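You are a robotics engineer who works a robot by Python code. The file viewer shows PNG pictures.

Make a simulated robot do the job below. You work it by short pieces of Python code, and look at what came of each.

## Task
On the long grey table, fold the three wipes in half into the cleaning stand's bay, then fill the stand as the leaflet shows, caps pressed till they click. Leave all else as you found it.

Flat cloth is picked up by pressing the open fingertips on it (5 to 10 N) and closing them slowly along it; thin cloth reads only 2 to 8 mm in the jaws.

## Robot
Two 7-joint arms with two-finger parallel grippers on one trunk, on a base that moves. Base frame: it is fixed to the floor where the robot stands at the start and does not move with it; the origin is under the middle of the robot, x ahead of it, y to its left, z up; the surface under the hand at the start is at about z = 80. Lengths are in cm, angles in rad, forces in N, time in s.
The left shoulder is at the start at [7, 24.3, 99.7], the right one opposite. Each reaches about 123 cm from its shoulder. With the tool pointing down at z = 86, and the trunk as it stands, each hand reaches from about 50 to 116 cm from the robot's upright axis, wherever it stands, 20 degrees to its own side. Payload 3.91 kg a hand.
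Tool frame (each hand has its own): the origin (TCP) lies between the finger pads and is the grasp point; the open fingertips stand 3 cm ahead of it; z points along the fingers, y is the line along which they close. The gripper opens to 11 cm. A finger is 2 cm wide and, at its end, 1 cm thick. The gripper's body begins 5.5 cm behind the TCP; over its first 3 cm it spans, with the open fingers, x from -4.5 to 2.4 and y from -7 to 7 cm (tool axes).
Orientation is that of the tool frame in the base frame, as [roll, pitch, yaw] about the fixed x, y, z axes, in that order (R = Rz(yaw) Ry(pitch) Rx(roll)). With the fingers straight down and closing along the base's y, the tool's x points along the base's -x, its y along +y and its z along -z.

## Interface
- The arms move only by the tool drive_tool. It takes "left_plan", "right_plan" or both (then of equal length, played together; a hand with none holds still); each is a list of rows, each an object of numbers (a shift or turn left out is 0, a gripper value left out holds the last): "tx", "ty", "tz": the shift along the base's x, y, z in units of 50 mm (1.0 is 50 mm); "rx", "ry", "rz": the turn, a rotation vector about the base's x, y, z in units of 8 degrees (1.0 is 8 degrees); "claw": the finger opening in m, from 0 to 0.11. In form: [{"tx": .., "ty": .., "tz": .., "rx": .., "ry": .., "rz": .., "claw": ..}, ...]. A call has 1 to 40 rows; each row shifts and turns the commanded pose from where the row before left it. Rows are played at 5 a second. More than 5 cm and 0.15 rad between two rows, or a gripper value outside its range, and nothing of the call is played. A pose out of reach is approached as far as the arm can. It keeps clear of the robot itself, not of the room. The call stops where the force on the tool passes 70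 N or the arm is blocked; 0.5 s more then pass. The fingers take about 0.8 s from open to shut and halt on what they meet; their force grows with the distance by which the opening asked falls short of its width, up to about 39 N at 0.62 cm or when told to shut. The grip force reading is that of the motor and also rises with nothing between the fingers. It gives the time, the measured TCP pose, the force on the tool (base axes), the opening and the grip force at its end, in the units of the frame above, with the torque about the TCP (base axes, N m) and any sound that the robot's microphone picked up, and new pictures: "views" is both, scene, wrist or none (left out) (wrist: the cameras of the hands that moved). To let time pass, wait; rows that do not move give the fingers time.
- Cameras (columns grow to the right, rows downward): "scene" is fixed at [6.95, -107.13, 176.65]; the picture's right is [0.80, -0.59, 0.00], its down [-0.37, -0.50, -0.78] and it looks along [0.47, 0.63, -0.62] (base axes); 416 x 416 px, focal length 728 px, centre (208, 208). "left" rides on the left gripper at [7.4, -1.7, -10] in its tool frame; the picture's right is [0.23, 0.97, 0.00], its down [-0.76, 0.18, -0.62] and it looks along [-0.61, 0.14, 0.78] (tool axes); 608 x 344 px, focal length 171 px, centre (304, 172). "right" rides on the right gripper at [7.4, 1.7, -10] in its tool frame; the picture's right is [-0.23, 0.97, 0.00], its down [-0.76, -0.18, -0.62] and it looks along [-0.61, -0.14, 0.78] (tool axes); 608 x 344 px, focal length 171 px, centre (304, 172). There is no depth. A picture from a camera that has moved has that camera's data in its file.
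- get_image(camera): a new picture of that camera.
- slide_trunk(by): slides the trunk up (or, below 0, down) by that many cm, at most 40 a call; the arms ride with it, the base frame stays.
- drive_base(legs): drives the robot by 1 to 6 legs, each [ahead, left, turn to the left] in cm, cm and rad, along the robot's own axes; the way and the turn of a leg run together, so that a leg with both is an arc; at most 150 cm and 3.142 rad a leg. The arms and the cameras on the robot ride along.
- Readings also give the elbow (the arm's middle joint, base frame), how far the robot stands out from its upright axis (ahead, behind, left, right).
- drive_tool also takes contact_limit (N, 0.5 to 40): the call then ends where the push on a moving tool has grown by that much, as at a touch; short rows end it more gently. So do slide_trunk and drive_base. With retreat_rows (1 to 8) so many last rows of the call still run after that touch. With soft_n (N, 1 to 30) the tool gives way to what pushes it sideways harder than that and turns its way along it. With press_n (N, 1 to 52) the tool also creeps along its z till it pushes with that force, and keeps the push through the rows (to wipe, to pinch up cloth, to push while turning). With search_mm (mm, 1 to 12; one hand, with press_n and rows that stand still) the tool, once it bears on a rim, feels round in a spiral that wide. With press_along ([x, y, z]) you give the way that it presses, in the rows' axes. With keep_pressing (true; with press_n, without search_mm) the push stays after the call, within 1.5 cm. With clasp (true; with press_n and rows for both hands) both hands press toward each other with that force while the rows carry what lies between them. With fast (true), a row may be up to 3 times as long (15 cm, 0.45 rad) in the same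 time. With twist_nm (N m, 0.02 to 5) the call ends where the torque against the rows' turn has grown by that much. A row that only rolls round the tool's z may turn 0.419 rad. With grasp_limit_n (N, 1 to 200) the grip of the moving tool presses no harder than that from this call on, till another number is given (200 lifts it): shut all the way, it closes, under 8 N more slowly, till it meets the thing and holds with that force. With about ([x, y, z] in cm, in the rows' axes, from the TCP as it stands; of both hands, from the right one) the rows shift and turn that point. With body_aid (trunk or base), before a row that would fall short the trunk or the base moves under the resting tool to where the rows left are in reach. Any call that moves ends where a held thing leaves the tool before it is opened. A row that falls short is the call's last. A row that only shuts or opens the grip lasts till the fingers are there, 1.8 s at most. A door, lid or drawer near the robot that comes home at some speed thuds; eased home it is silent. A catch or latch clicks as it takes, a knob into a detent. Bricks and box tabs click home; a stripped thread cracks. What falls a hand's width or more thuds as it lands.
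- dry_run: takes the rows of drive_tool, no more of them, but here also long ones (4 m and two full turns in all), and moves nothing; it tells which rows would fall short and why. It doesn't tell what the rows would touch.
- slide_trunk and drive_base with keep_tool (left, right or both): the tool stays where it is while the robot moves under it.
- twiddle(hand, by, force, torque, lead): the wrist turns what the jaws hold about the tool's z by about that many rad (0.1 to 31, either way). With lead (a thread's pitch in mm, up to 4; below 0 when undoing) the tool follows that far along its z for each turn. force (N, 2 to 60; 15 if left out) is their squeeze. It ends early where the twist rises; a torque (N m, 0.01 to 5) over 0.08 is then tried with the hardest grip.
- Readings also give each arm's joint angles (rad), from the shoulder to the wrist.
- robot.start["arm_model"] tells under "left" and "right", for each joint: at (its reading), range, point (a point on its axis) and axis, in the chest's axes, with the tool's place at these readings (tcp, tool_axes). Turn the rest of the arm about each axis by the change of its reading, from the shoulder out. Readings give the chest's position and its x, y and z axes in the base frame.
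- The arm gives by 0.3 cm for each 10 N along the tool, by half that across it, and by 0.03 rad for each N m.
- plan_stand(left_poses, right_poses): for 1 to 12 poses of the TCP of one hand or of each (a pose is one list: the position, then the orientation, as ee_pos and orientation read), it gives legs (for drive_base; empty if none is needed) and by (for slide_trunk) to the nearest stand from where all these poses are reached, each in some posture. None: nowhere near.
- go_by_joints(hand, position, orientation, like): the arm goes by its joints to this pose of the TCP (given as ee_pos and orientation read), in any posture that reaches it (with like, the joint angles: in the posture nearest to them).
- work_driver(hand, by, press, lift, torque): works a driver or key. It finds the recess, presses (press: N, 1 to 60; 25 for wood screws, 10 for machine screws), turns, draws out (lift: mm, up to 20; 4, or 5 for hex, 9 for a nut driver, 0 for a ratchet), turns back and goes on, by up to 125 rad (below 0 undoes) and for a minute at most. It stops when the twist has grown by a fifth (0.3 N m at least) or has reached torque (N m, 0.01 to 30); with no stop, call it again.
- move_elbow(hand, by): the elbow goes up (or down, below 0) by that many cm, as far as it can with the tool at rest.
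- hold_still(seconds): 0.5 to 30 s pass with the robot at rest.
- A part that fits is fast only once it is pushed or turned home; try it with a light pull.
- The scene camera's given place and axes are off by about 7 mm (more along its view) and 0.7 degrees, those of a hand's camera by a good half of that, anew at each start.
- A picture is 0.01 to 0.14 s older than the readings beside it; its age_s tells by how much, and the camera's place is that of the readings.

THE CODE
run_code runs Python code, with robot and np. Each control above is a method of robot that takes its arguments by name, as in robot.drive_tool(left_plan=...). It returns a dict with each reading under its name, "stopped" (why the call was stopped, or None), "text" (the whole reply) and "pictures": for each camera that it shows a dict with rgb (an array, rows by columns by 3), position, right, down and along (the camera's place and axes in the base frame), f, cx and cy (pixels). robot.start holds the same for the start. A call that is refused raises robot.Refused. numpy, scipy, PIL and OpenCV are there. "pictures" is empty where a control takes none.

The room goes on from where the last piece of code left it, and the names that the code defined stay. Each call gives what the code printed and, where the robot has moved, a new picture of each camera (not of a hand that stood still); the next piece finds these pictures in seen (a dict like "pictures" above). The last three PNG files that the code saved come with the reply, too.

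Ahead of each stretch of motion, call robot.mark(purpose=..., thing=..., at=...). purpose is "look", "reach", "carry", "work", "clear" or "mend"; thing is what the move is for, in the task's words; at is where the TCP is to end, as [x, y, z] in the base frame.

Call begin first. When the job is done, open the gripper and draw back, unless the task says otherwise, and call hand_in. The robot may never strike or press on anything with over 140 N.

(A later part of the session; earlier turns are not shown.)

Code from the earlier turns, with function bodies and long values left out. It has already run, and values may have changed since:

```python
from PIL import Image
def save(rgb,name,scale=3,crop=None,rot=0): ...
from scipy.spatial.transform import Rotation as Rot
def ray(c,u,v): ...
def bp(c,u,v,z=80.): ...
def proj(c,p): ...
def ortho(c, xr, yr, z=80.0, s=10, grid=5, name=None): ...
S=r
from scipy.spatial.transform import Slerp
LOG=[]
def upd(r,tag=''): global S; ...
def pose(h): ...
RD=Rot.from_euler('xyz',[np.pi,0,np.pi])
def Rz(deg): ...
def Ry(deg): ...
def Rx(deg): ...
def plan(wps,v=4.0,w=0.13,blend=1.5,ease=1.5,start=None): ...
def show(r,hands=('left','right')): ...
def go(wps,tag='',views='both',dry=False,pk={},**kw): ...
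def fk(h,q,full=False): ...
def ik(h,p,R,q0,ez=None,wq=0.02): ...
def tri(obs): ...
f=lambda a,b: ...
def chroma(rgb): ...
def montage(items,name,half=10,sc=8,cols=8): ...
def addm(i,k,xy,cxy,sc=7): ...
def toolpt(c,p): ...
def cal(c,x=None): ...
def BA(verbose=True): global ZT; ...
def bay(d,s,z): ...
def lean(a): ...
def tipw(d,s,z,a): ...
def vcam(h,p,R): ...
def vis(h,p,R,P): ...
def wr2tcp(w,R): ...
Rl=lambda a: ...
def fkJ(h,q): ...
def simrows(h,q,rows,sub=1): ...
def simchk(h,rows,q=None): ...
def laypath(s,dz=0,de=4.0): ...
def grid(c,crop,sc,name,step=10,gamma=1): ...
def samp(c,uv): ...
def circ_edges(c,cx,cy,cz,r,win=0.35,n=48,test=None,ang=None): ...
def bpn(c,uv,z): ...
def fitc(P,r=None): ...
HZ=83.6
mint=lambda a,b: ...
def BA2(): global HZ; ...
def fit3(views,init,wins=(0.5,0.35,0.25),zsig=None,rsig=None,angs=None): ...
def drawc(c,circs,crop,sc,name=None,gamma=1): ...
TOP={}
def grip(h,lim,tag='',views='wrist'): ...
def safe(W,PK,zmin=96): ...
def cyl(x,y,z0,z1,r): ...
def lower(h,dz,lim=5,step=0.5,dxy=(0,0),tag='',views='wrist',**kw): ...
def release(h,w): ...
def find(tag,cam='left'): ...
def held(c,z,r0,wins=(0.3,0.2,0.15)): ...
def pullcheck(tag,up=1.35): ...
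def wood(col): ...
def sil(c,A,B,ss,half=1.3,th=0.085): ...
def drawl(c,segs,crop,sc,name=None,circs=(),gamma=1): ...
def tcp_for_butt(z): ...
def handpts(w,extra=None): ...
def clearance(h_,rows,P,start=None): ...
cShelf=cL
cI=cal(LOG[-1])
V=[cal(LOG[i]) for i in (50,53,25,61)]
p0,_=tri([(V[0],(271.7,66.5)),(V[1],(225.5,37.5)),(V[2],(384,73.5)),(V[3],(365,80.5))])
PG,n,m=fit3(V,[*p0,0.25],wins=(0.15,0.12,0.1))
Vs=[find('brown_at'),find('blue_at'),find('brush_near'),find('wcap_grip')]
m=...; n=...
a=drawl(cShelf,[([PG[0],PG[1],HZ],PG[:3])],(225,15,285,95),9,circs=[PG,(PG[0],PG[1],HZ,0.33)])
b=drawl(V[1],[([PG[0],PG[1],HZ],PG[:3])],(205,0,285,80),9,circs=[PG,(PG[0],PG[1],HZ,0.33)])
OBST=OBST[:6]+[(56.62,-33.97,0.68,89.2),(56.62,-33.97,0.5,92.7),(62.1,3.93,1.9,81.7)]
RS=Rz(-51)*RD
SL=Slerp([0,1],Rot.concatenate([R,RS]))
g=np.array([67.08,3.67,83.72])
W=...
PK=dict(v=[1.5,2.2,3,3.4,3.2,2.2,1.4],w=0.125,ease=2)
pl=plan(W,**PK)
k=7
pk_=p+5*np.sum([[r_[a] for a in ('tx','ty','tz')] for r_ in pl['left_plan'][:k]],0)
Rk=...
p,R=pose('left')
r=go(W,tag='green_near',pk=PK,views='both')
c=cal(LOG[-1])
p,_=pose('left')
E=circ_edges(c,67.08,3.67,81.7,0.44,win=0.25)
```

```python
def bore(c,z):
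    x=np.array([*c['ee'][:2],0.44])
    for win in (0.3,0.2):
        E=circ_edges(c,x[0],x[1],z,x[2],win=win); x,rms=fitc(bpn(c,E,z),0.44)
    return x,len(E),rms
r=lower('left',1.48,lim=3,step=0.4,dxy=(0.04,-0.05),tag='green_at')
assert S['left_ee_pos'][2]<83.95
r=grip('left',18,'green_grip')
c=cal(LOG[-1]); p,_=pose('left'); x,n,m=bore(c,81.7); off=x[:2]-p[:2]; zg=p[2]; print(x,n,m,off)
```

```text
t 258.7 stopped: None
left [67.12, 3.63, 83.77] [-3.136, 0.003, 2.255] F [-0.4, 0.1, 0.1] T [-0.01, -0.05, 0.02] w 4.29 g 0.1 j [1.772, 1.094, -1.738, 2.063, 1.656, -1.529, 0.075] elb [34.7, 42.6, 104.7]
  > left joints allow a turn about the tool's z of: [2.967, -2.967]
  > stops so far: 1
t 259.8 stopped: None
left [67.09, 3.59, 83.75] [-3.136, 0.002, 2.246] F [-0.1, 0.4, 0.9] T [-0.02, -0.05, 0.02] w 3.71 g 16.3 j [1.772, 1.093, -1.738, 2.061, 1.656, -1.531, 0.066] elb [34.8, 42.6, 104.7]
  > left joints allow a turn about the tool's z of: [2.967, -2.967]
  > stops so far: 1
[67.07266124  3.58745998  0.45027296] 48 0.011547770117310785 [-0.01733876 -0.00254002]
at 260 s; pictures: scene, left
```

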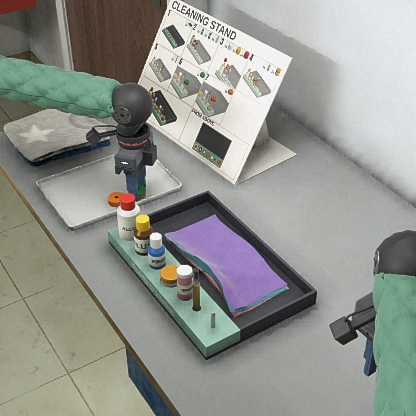

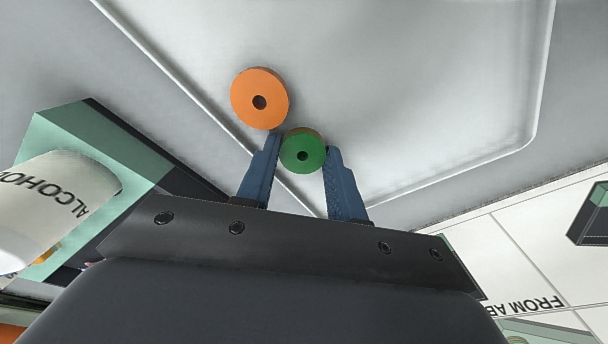

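```python
OBST=OBST[:5]+OBST[6:8]
def spool_over(tag,name,zend):
    p,_=pose('left'); t=PG[:2]-off
    W={'left':[(p+[0,0,5],RS,None),([max(p[0],65.5),-3,93],RS,None),([65,-34,93.5],RS,None),([t[0]+2,t[1]-1,93.5],RS,None),([*t,92.5],RS,None),([*t,86.93+0.7+(zg-80.45)],RS,None)]}; PK=dict(v=[2.2,3,3.6,2.6,1.5,1.0],ease=2)
    pl=plan(W,**PK); P=np.vstack([handpts(3.75),[[1.9*np.cos(a),1.9*np.sin(a),3.3] for a in np.arange(0,6.28,0.3)]])
    cl_=clearance('left',pl['left_plan'],P); print(cl_); assert cl_[0][0]>1.0
    print('final',clearance('left',[{'tz':-0.2}]*4,P,(np.array([*t,90.7]),RS)))
    safe(W,PK)
    robot.mark(purpose="carry",thing=name,at=[float(t[0]),float(t[1]),zend])
    r=go(W,tag=tag,pk=PK); p,_=pose('left'); c=cal(LOG[-1]); zt=p[2]-(zg-81.7)
    x,n,m=bore(c,zt); print('bore',x.round(2),n,'peg',PG.round(2))
    ci=[(PG[0],PG[1],HZ,0.385),(PG[0],PG[1],86.4,0.385),(PG[0],PG[1],zt,0.44),(PG[0],PG[1],zt,1.88)]
    a=drawc(c,ci,(265,100,345,190),10); b=drawc(cal(LOG[-2]),ci,(190,285,235,335),18)
    Image.fromarray(np.hstack([a,b])).save('a.png'); return x
x=spool_over('green_over','green spool',86.75)
```

```text
((2.26, 22, 5, [1.0, 2.9, 3.0]), np.float64(87.6))
final ((0.98, 3, 6, [2.4, 3.5, -5.5]), np.float64(83.4))
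left 23 rows; margin 0.39 elbow min z 104.6 end [ 57.  11. 114.] [ 1.86  0.34 -1.64  2.03  1.82 -1.48  0.79]
t 264.9 stopped: None
left [56.42, -39.2, 90.91] [3.138, 0.0, 2.251] F [-0.2, 0.3, -0.1] T [-0.02, -0.03, 0.01] w 3.71 g 19.0 j [1.868, 0.346, -1.648, 2.042, 1.82, -1.468, 0.785] elb [57.0, 11.0, 114.6]
  > left joints allow a turn about the tool's z of: [3.84, -2.967]
  > stops so far: 1
bore [ 56.47 -39.22   0.43] 48 peg [ 56.34 -39.17  86.93   0.21]
at 265 s; pictures: scene, left, a.png
```

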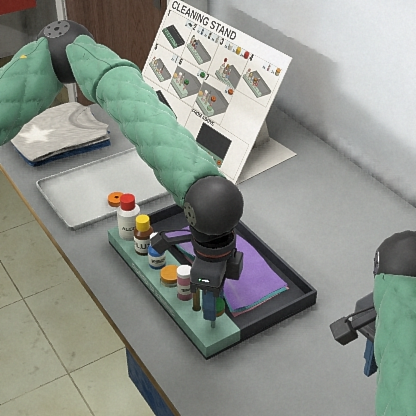

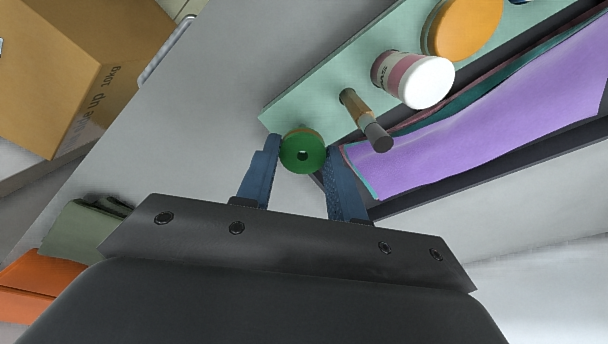

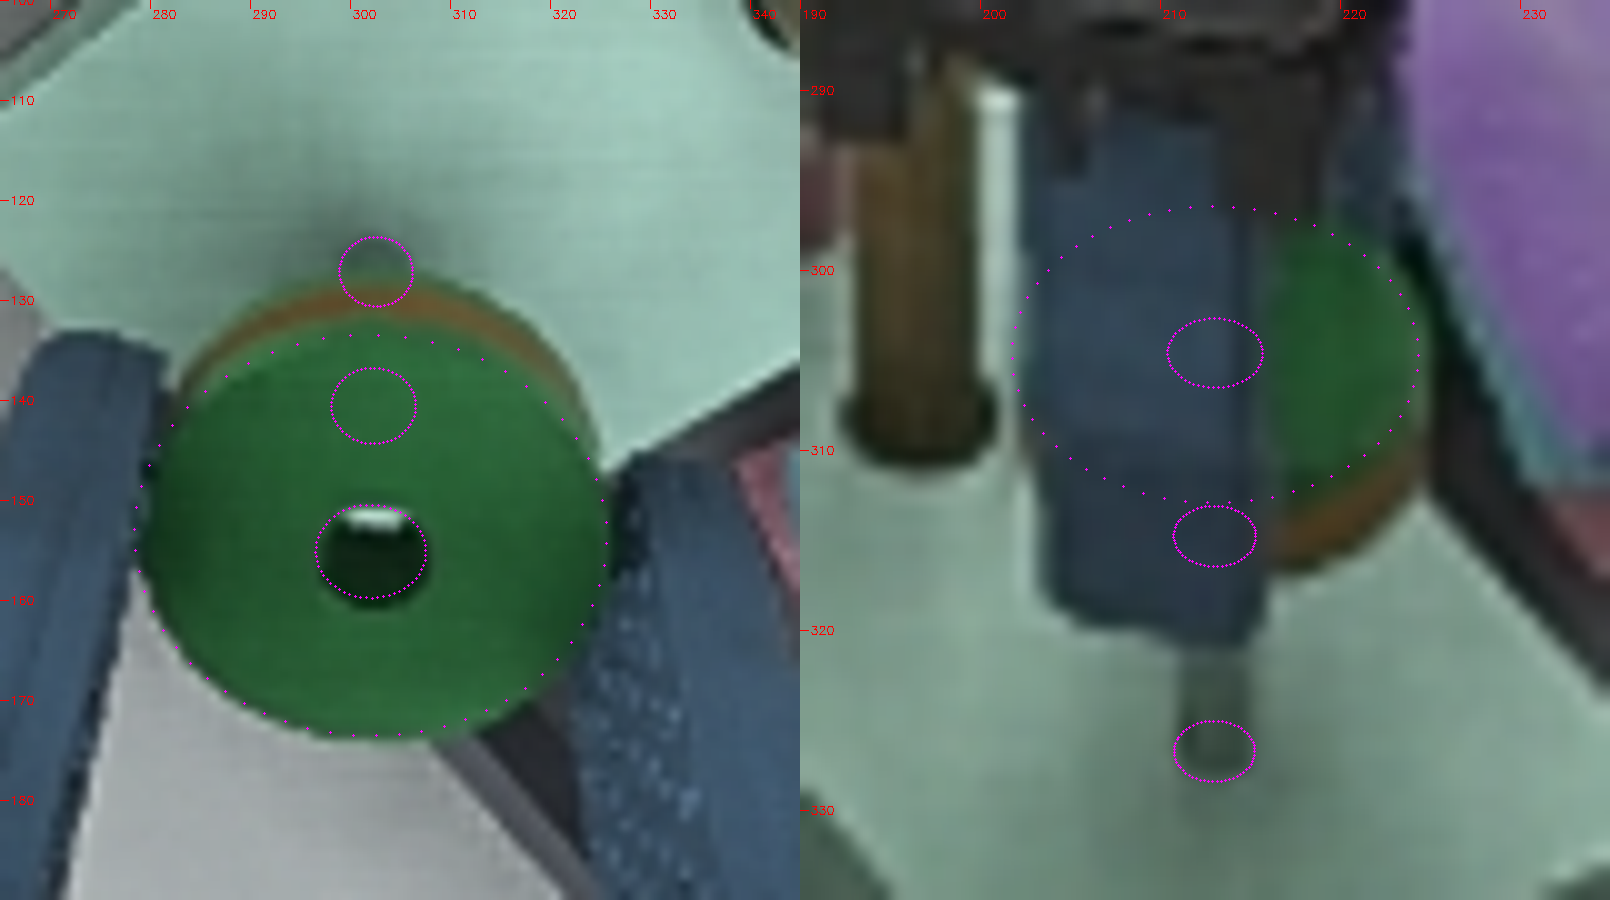

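```python
r=lower('left',4.45,lim=4,step=0.4,dxy=(-0.09,0.04),tag='green_in',views='both')
```

```text
t 267.4 stopped: stopped in row 10 (left hand): the force on the tool changed by as much as was asked; the commanded pose now lies on the row's line, as far along as the tool got
left [56.34, -39.13, 87.96] [3.138, 0.0, 2.251] F [-0.4, 0.2, -0.2] T [-0.01, -0.05, 0.01] w 3.71 g 19.1 j [1.836, 0.344, -1.672, 2.054, 1.777, -1.447, 0.798] elb [57.5, 10.9, 112.9]
  > left joints allow a turn about the tool's z of: [3.84, -2.269]
  > stops so far: 1
  > stopped in row 10 (left hand): the force on the tool changed by as much as was asked; the commanded pose now lies on the row's line, as far along as the tool got
at 267 s; pictures: scene, left
```

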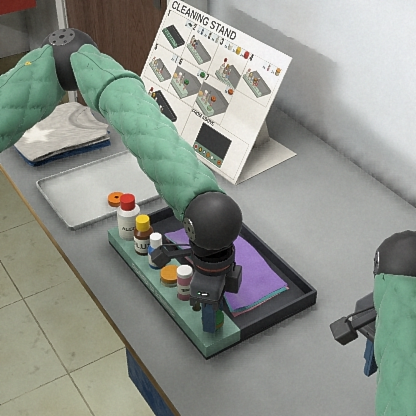

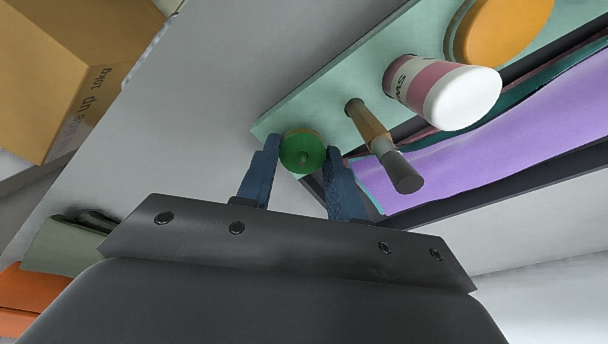

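```python
r=lower('left',1.5,lim=7,step=0.25,tag='green_in2',views='both')
grid(LOG[-1],(240,80,440,210),6,'a.png')
```

```text
t 269.3 stopped: stopped in row 6 (left hand): the force on the tool changed by as much as was asked; the commanded pose now lies on the row's line, as far along as the tool got
left [56.32, -39.19, 86.73] [3.138, 0.0, 2.251] F [-0.3, 0.7, 1.8] T [-0.04, -0.01, 0.01] w 3.71 g 19.0 j [1.82, 0.342, -1.682, 2.056, 1.758, -1.438, 0.803] elb [57.7, 10.8, 112.2]
  > left joints allow a turn about the tool's z of: [3.665, -2.269]
  > stops so far: 1
  > stopped in row 6 (left hand): the force on the tool changed by as much as was asked; the commanded pose now lies on the row's line, as far along as the tool got
at 269 s; pictures: scene, left, a.png
```

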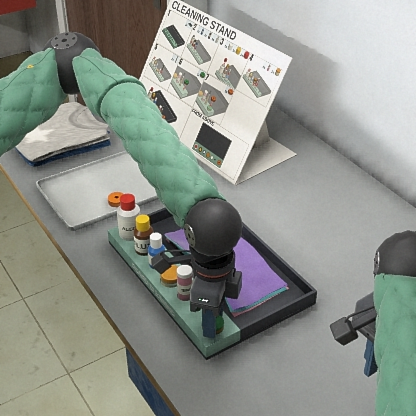

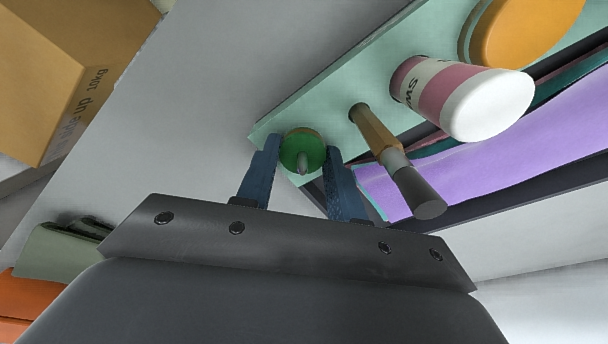

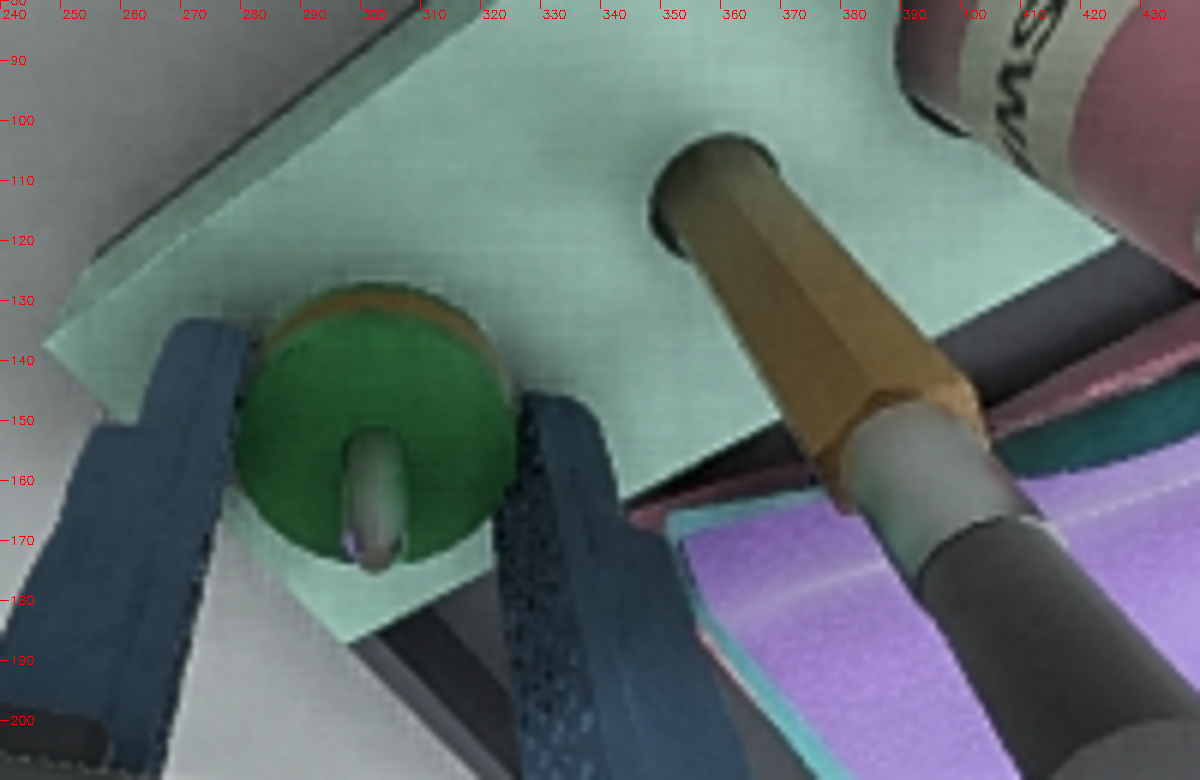

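```python
p,_=pose('left'); pegTCP=p[:2].copy()
robot.mark(purpose="clear",thing="green spool",at=list(map(float,p+[0,0,6])))
release('left',4.5)
g=np.array([62.11,3.9,83.75])
W={'left':[(p+[0,0,5.5],RS,None),([64,-36,94],RS,None),([65.5,-8,94],RS,None),([63.5,2.5,92],RS,None),(g+[0,0,4],RS,None),(g+[0,0,1.3],RS,None)]}; PK=dict(v=[2.0,2.8,3.6,3,2.2,1.4],ease=2)
cl_=clearance('left',plan(W,**PK)['left_plan'][2:],handpts(4.5),(p+5*np.sum([[r_[a] for a in ('tx','ty','tz')] for r_ in plan(W,**PK)['left_plan'][:2]],0),RS)); print(cl_); assert cl_[0][0]>1
safe(W,PK)
robot.mark(purpose="reach",thing="orange spool",at=list(map(float,g)))
r=go(W,tag='orange_near',pk=PK,views='wrist')
c=cal(LOG[-1]); p,_=pose('left'); x,n,m=bore(c,81.7); print(x,n,m); assert np.hypot(*(x[:2]-p[:2]))<0.3
r=lower('left',p[2]-83.73,lim=3,step=0.4,dxy=x[:2]-p[:2],tag='orange_at')
assert S['left_ee_pos'][2]<83.95
r=grip('left',18,'orange_grip')
c=cal(LOG[-1]); p,_=pose('left'); x,n,m=bore(c,81.7); off=x[:2]-p[:2]; zg=p[2]; print(x,n,m,off)
```

```text
((2.13, 12, 0, [1.0, -3.8, 1.0]), np.float64(82.1))
left 24 rows; margin 0.34 elbow min z 104.6 end [ 31.  45. 105.] [ 1.8   1.16 -1.73  2.18  1.67 -1.56  0.12]
t 275.2 stopped: None
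left [62.19, 4.03, 85.11] [3.14, 0.007, 2.258] F [-0.2, 0.2, 0.0] T [-0.01, -0.03, 0.01] w 4.49 g 0.0 j [1.789, 1.162, -1.716, 2.173, 1.667, -1.557, 0.124] elb [31.49, 44.4, 104.4]
  > left joints allow a turn about the tool's z of: [2.967, -2.793]
  > stops so far: 1
[62.11654616  3.92866887  0.4432777 ] 48 0.008294437331203103
t 276.3 stopped: None
left [62.09, 3.92, 83.82] [3.14, 0.007, 2.258] F [-0.4, 0.1, 0.2] T [-0.01, -0.05, 0.02] w 4.49 g 0.2 j [1.772, 1.162, -1.721, 2.178, 1.648, -1.543, 0.129] elb [31.6, 44.4, 103.9]
  > left joints allow a turn about the tool's z of: [2.967, -2.793]
  > stops so far: 1
t 277.6 stopped: None
left [62.12, 3.88, 83.8] [3.142, 0.004, 2.26] F [-0.2, 0.2, 0.7] T [0.01, -0.04, 0.02] w 3.71 g 19.4 j [1.77, 1.161, -1.721, 2.176, 1.648, -1.545, 0.131] elb [31.7, 44.3, 103.9]
  > left joints allow a turn about the tool's z of: [2.967, -2.793]
  > stops so far: 1
[62.12789309  3.84196277  0.44981897] 48 0.010800927522652593 [ 0.00789309 -0.03803723]
at 278 s; pictures: scene, left
```

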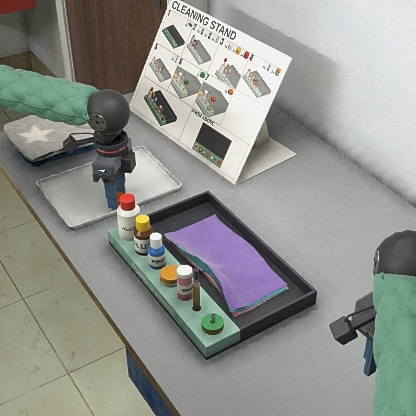

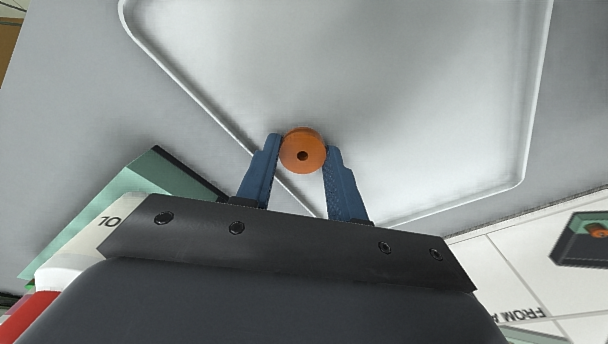

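```python
x=spool_over('orange_over','orange spool',88.0)
print(pose('left')[0][:2]+off-PG[:2])
```

```text
((2.22, 22, 5, [1.0, 2.9, 3.0]), np.float64(87.7))
final ((0.94, 3, 6, [2.4, 3.5, -5.5]), np.float64(83.4))
left 23 rows; margin 0.34 elbow min z 103.8 end [ 57.  11. 113.] [ 1.85  0.34 -1.63  2.04  1.81 -1.49  0.79]
t 282.6 stopped: None
left [56.33, -39.19, 90.94] [-3.142, 0.002, 2.25] F [-0.3, 0.3, 0.0] T [-0.04, -0.03, 0.01] w 3.71 g 19.2 j [1.852, 0.349, -1.628, 2.044, 1.815, -1.484, 0.789] elb [57.2, 11.1, 113.8]
  > left joints allow a turn about the tool's z of: [3.84, -2.967]
  > stops so far: 1
bore [ 56.36 -39.22   0.44] 48 peg [ 56.34 -39.17  86.93   0.21]
[-0.006648   -0.05598995]
at 283 s; pictures: scene, left, a.png
```

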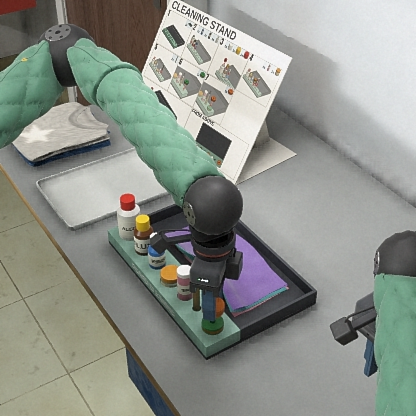

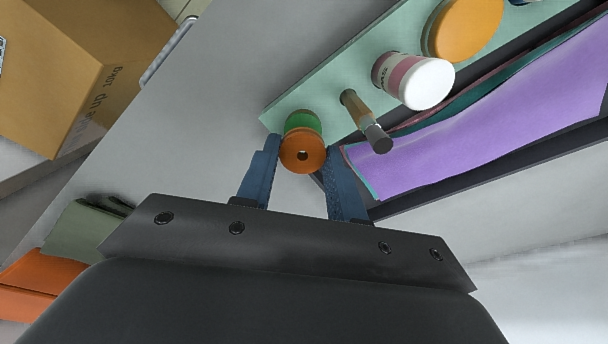

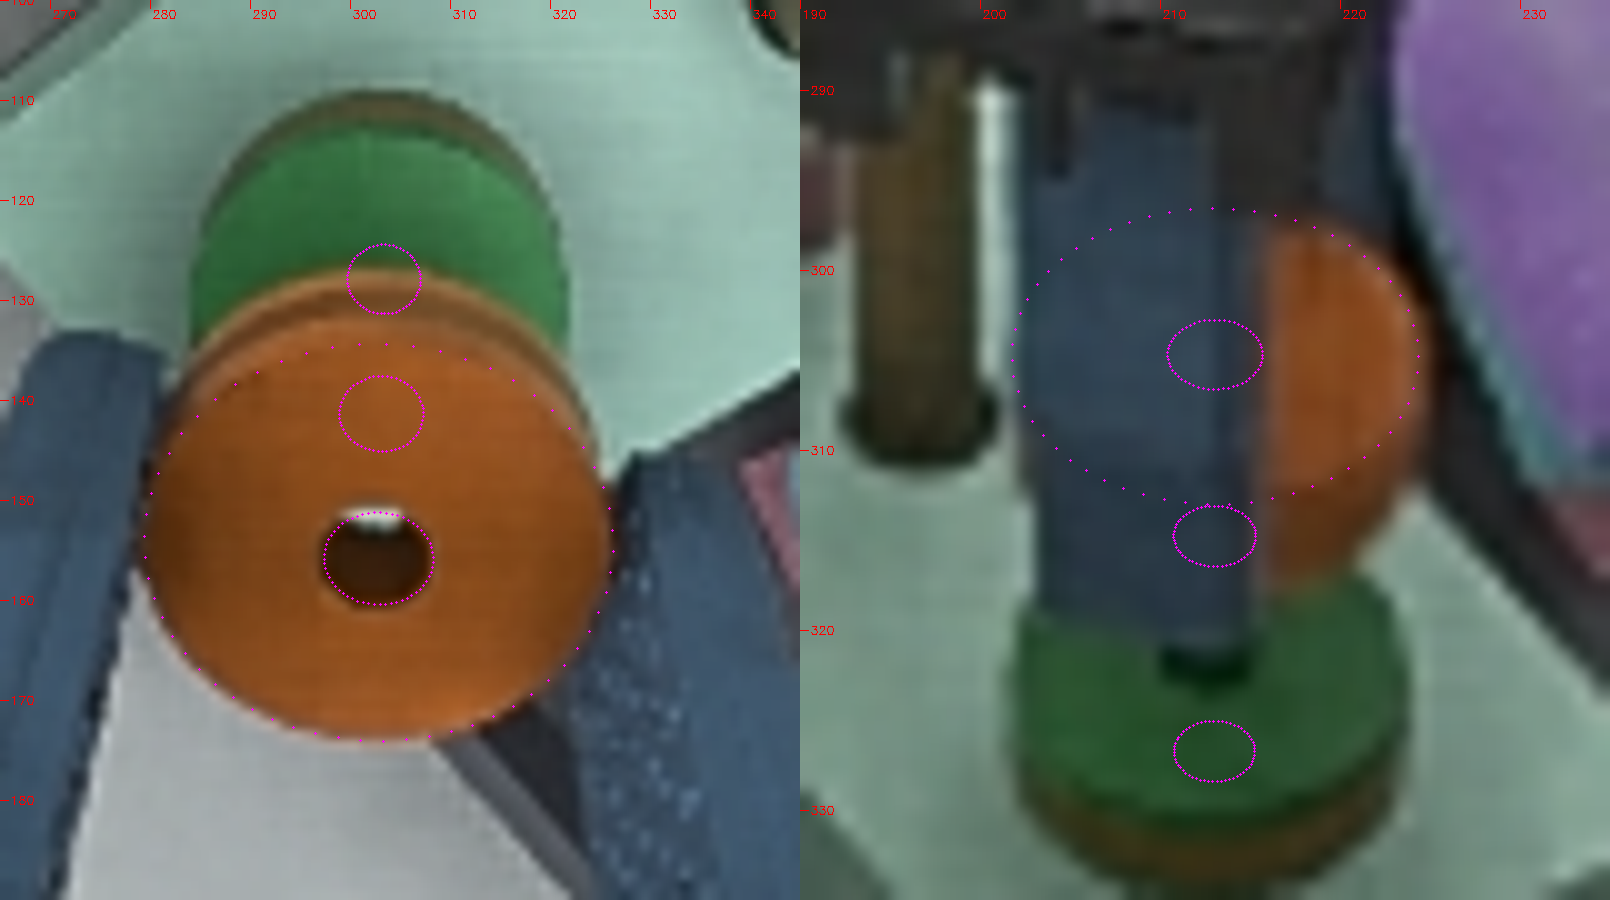

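```python
r=lower('left',3.3,lim=7,step=0.3,dxy=(0.0,0.03),tag='orange_in',views='both')
```

```text
t 285.5 stopped: stopped in row 11 (left hand): the force on the tool changed by as much as was asked; the commanded pose now lies on the row's line, as far along as the tool got
left [56.38, -39.15, 88.08] [-3.142, 0.002, 2.25] F [0.0, 0.1, 1.5] T [0.01, -0.07, 0.01] w 3.71 g 19.1 j [1.827, 0.346, -1.66, 2.053, 1.773, -1.456, 0.796] elb [57.6, 11.0, 112.4]
  > left joints allow a turn about the tool's z of: [3.665, -2.269]
  > stops so far: 1
  > stopped in row 11 (left hand): the force on the tool changed by as much as was asked; the commanded pose now lies on the row's line, as far along as the tool got
at 285 s; pictures: scene, left
```

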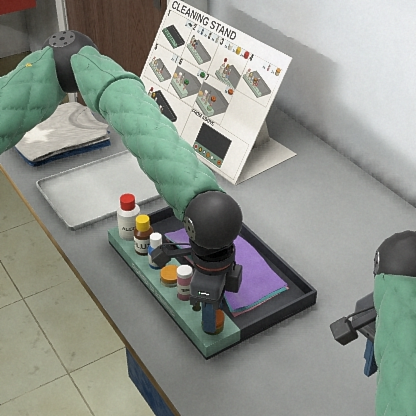

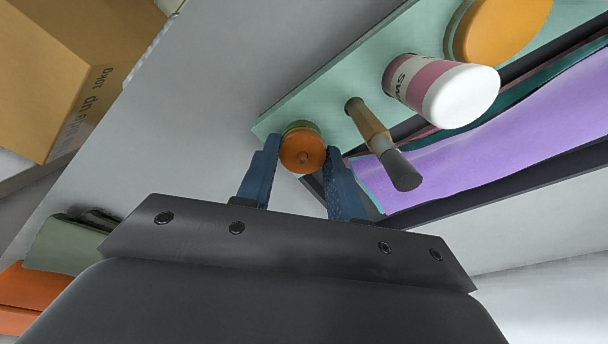

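```python
p,_=pose('left')
robot.mark(purpose="clear",thing="orange spool",at=[58,-10,107])
release('left',4.8)
W={'left':[(p+[0,0,7],RS,None),(p+[0.5,4,14],RS,7),([58,-10,107],RS,9)]}; PK=dict(v=[2.0,3,3.4],ease=2)
safe(W,PK)
r=go(W,tag='end',pk=PK,views='both')
save(LOG[-2]['rgb'],'a.png',6,(95,170,330,370))
save(LOG[-1]['rgb'],'b.png',5,(170,0,470,220))
ortho(cal(LOG[-1]),(50,84),(-48,0),z=81.8,s=25,grid=2,name='c.png')
```

```text
left 16 rows; margin 0.24 elbow min z 112.6 end [ 40.  36. 115.] [ 1.99  0.9  -1.48  2.13  2.01 -1.77  0.4 ]
t 289.9 stopped: None
left [58.07, -10.02, 106.98] [3.142, -0.002, 2.248] F [-0.3, 0.7, 0.2] T [-0.08, -0.04, 0.02] w 8.99 g 0.2 j [1.995, 0.89, -1.489, 2.124, 2.016, -1.77, 0.4] elb [40.6, 35.9, 114.9]
  > left joints allow a turn about the tool's z of: [3.491, -2.967]
  > stops so far: 1
at 290 s; pictures: scene, left, a.png, b.png, c.png
```

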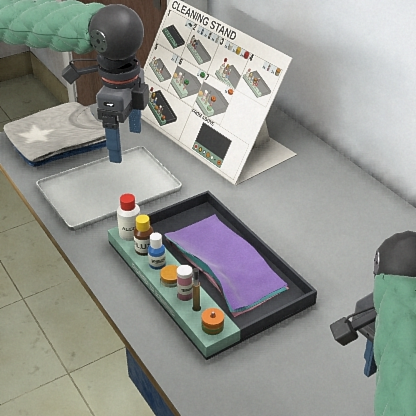

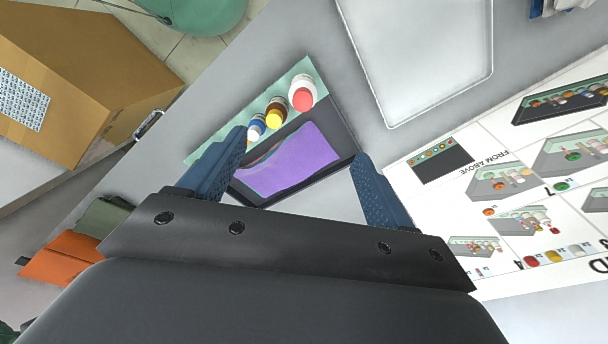

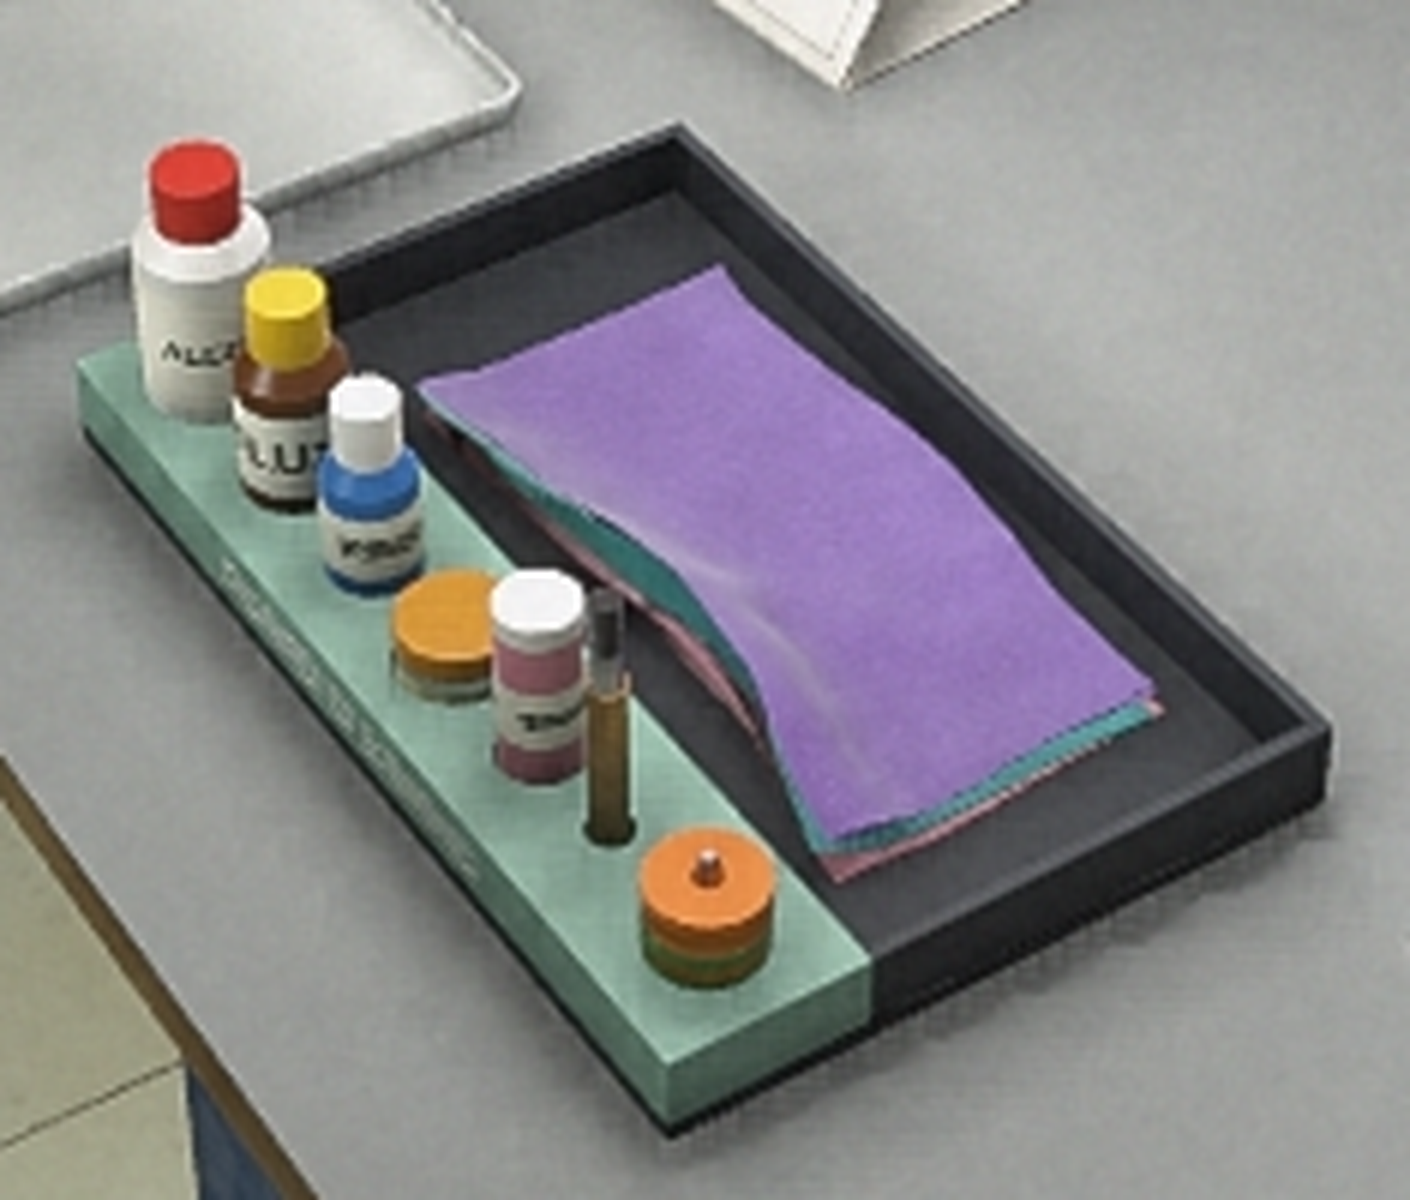

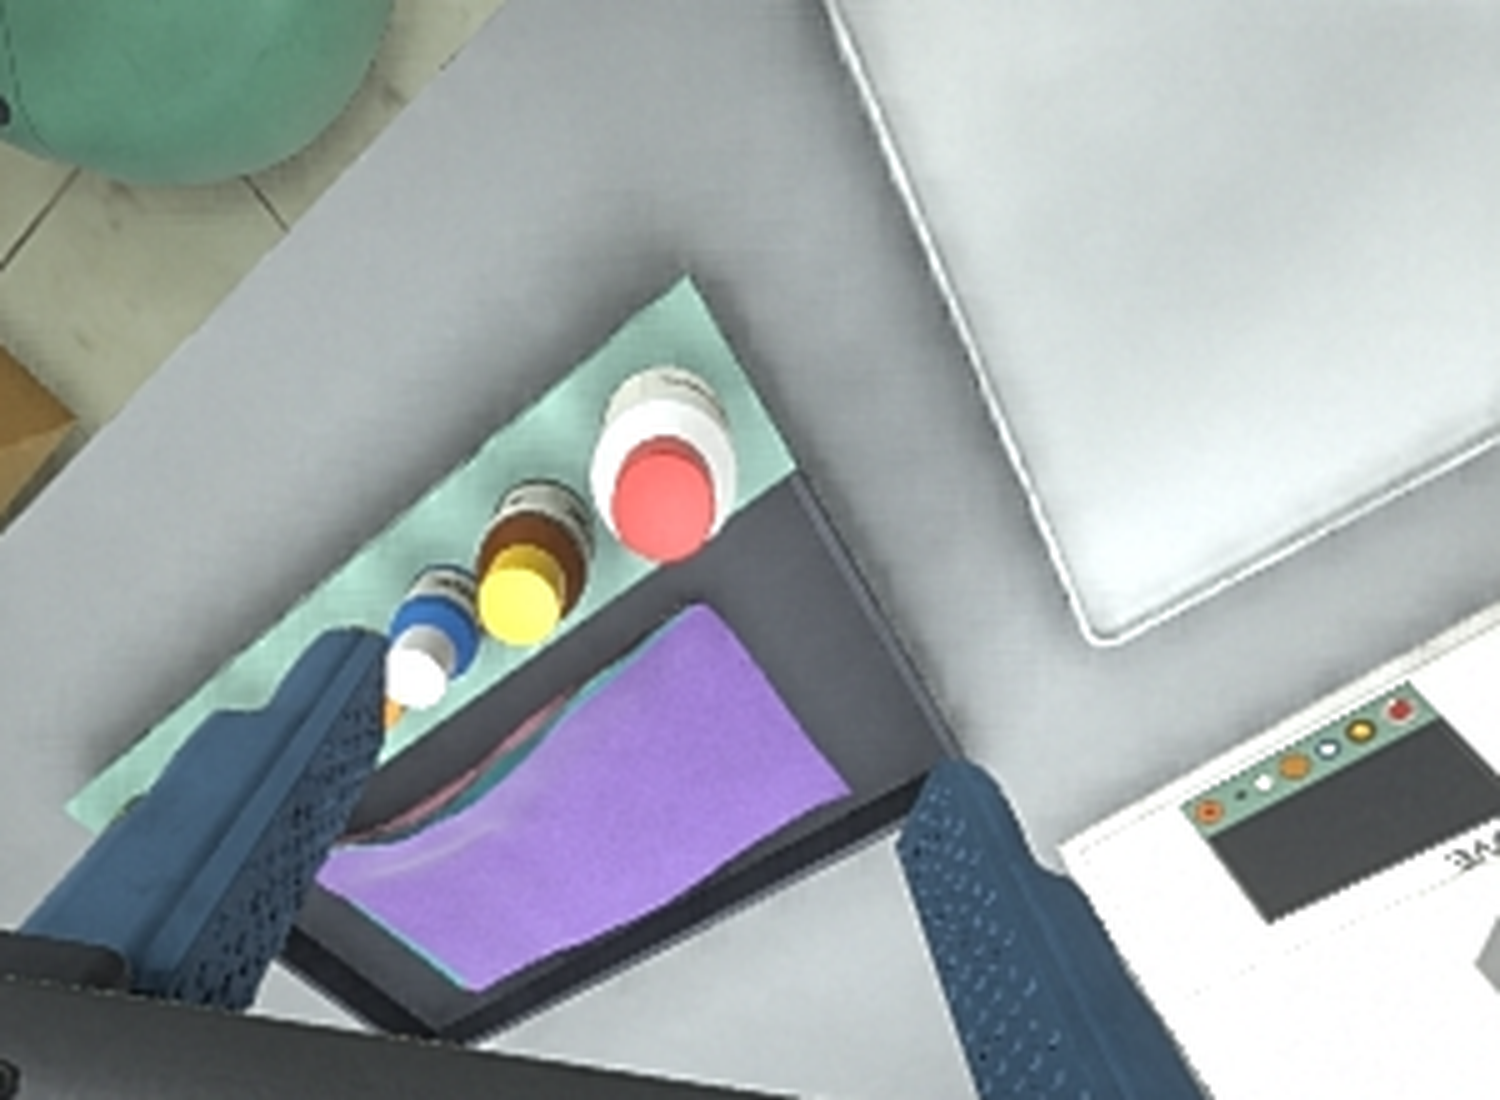

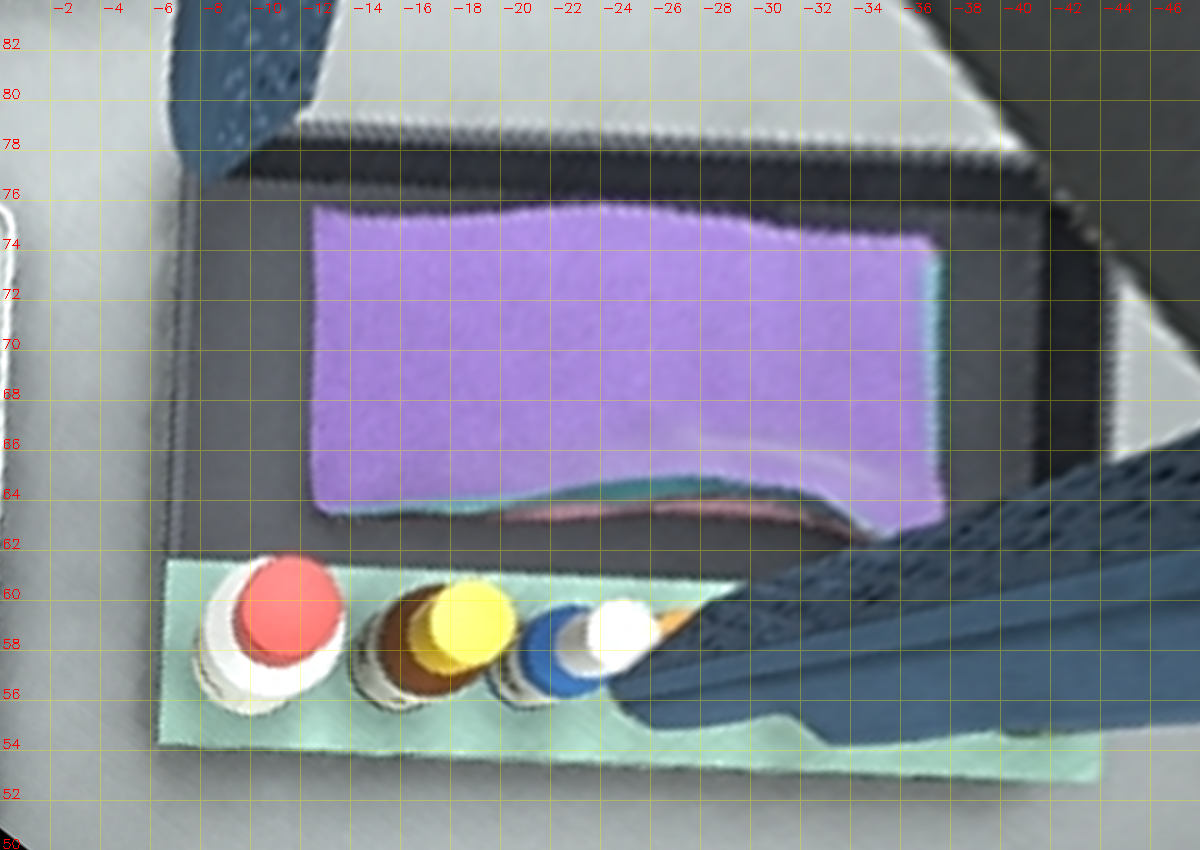

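```python
a=LOG[7]['rgb'].astype(float); b=LOG[-2]['rgb'].astype(float)
Image.fromarray(np.hstack([a,b,np.clip(np.abs(a-b*a.mean()/b.mean())*3,0,255)]).astype(np.uint8)).resize((1622,541)).save('a.png')
cR=robot.get_image(camera='right')['pictures']['right']; cR['cam']='right'; cR=cal(cR)
Image.fromarray(np.hstack([ortho(cal(LOG[1]),(36,105),(-130,-65),z=82.5,s=11,grid=5),ortho(cR,(36,105),(-130,-65),z=82.5,s=11,grid=5)])).save('b.png')
```

```text
at 290 s; pictures: a.png, b.png
```

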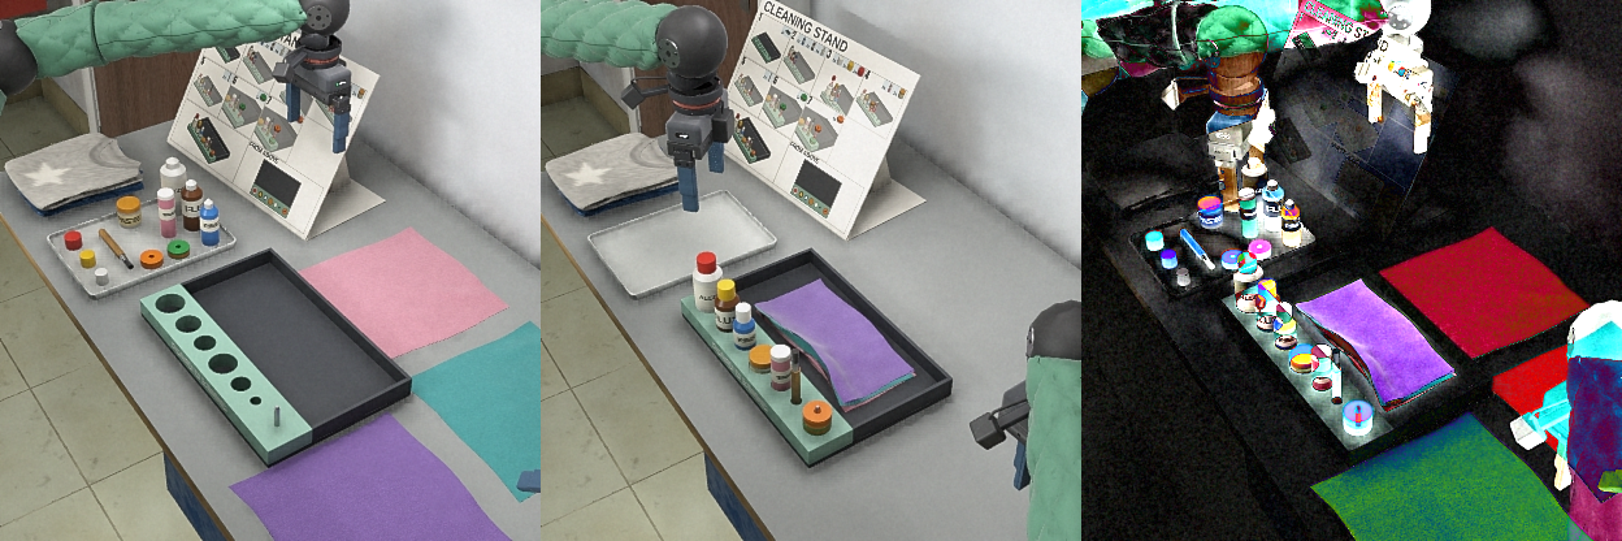

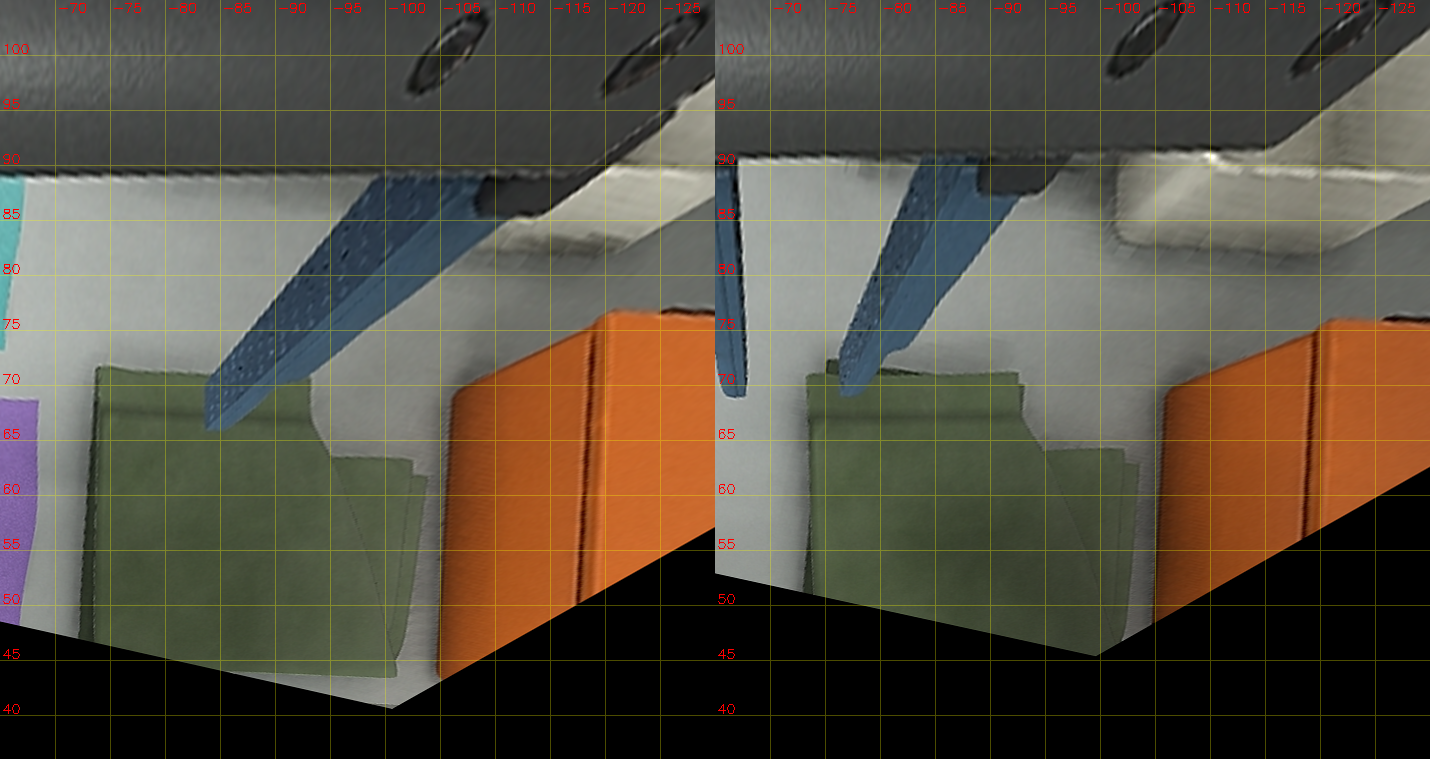

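Request:
hand_in()

```text
Handed in.
```

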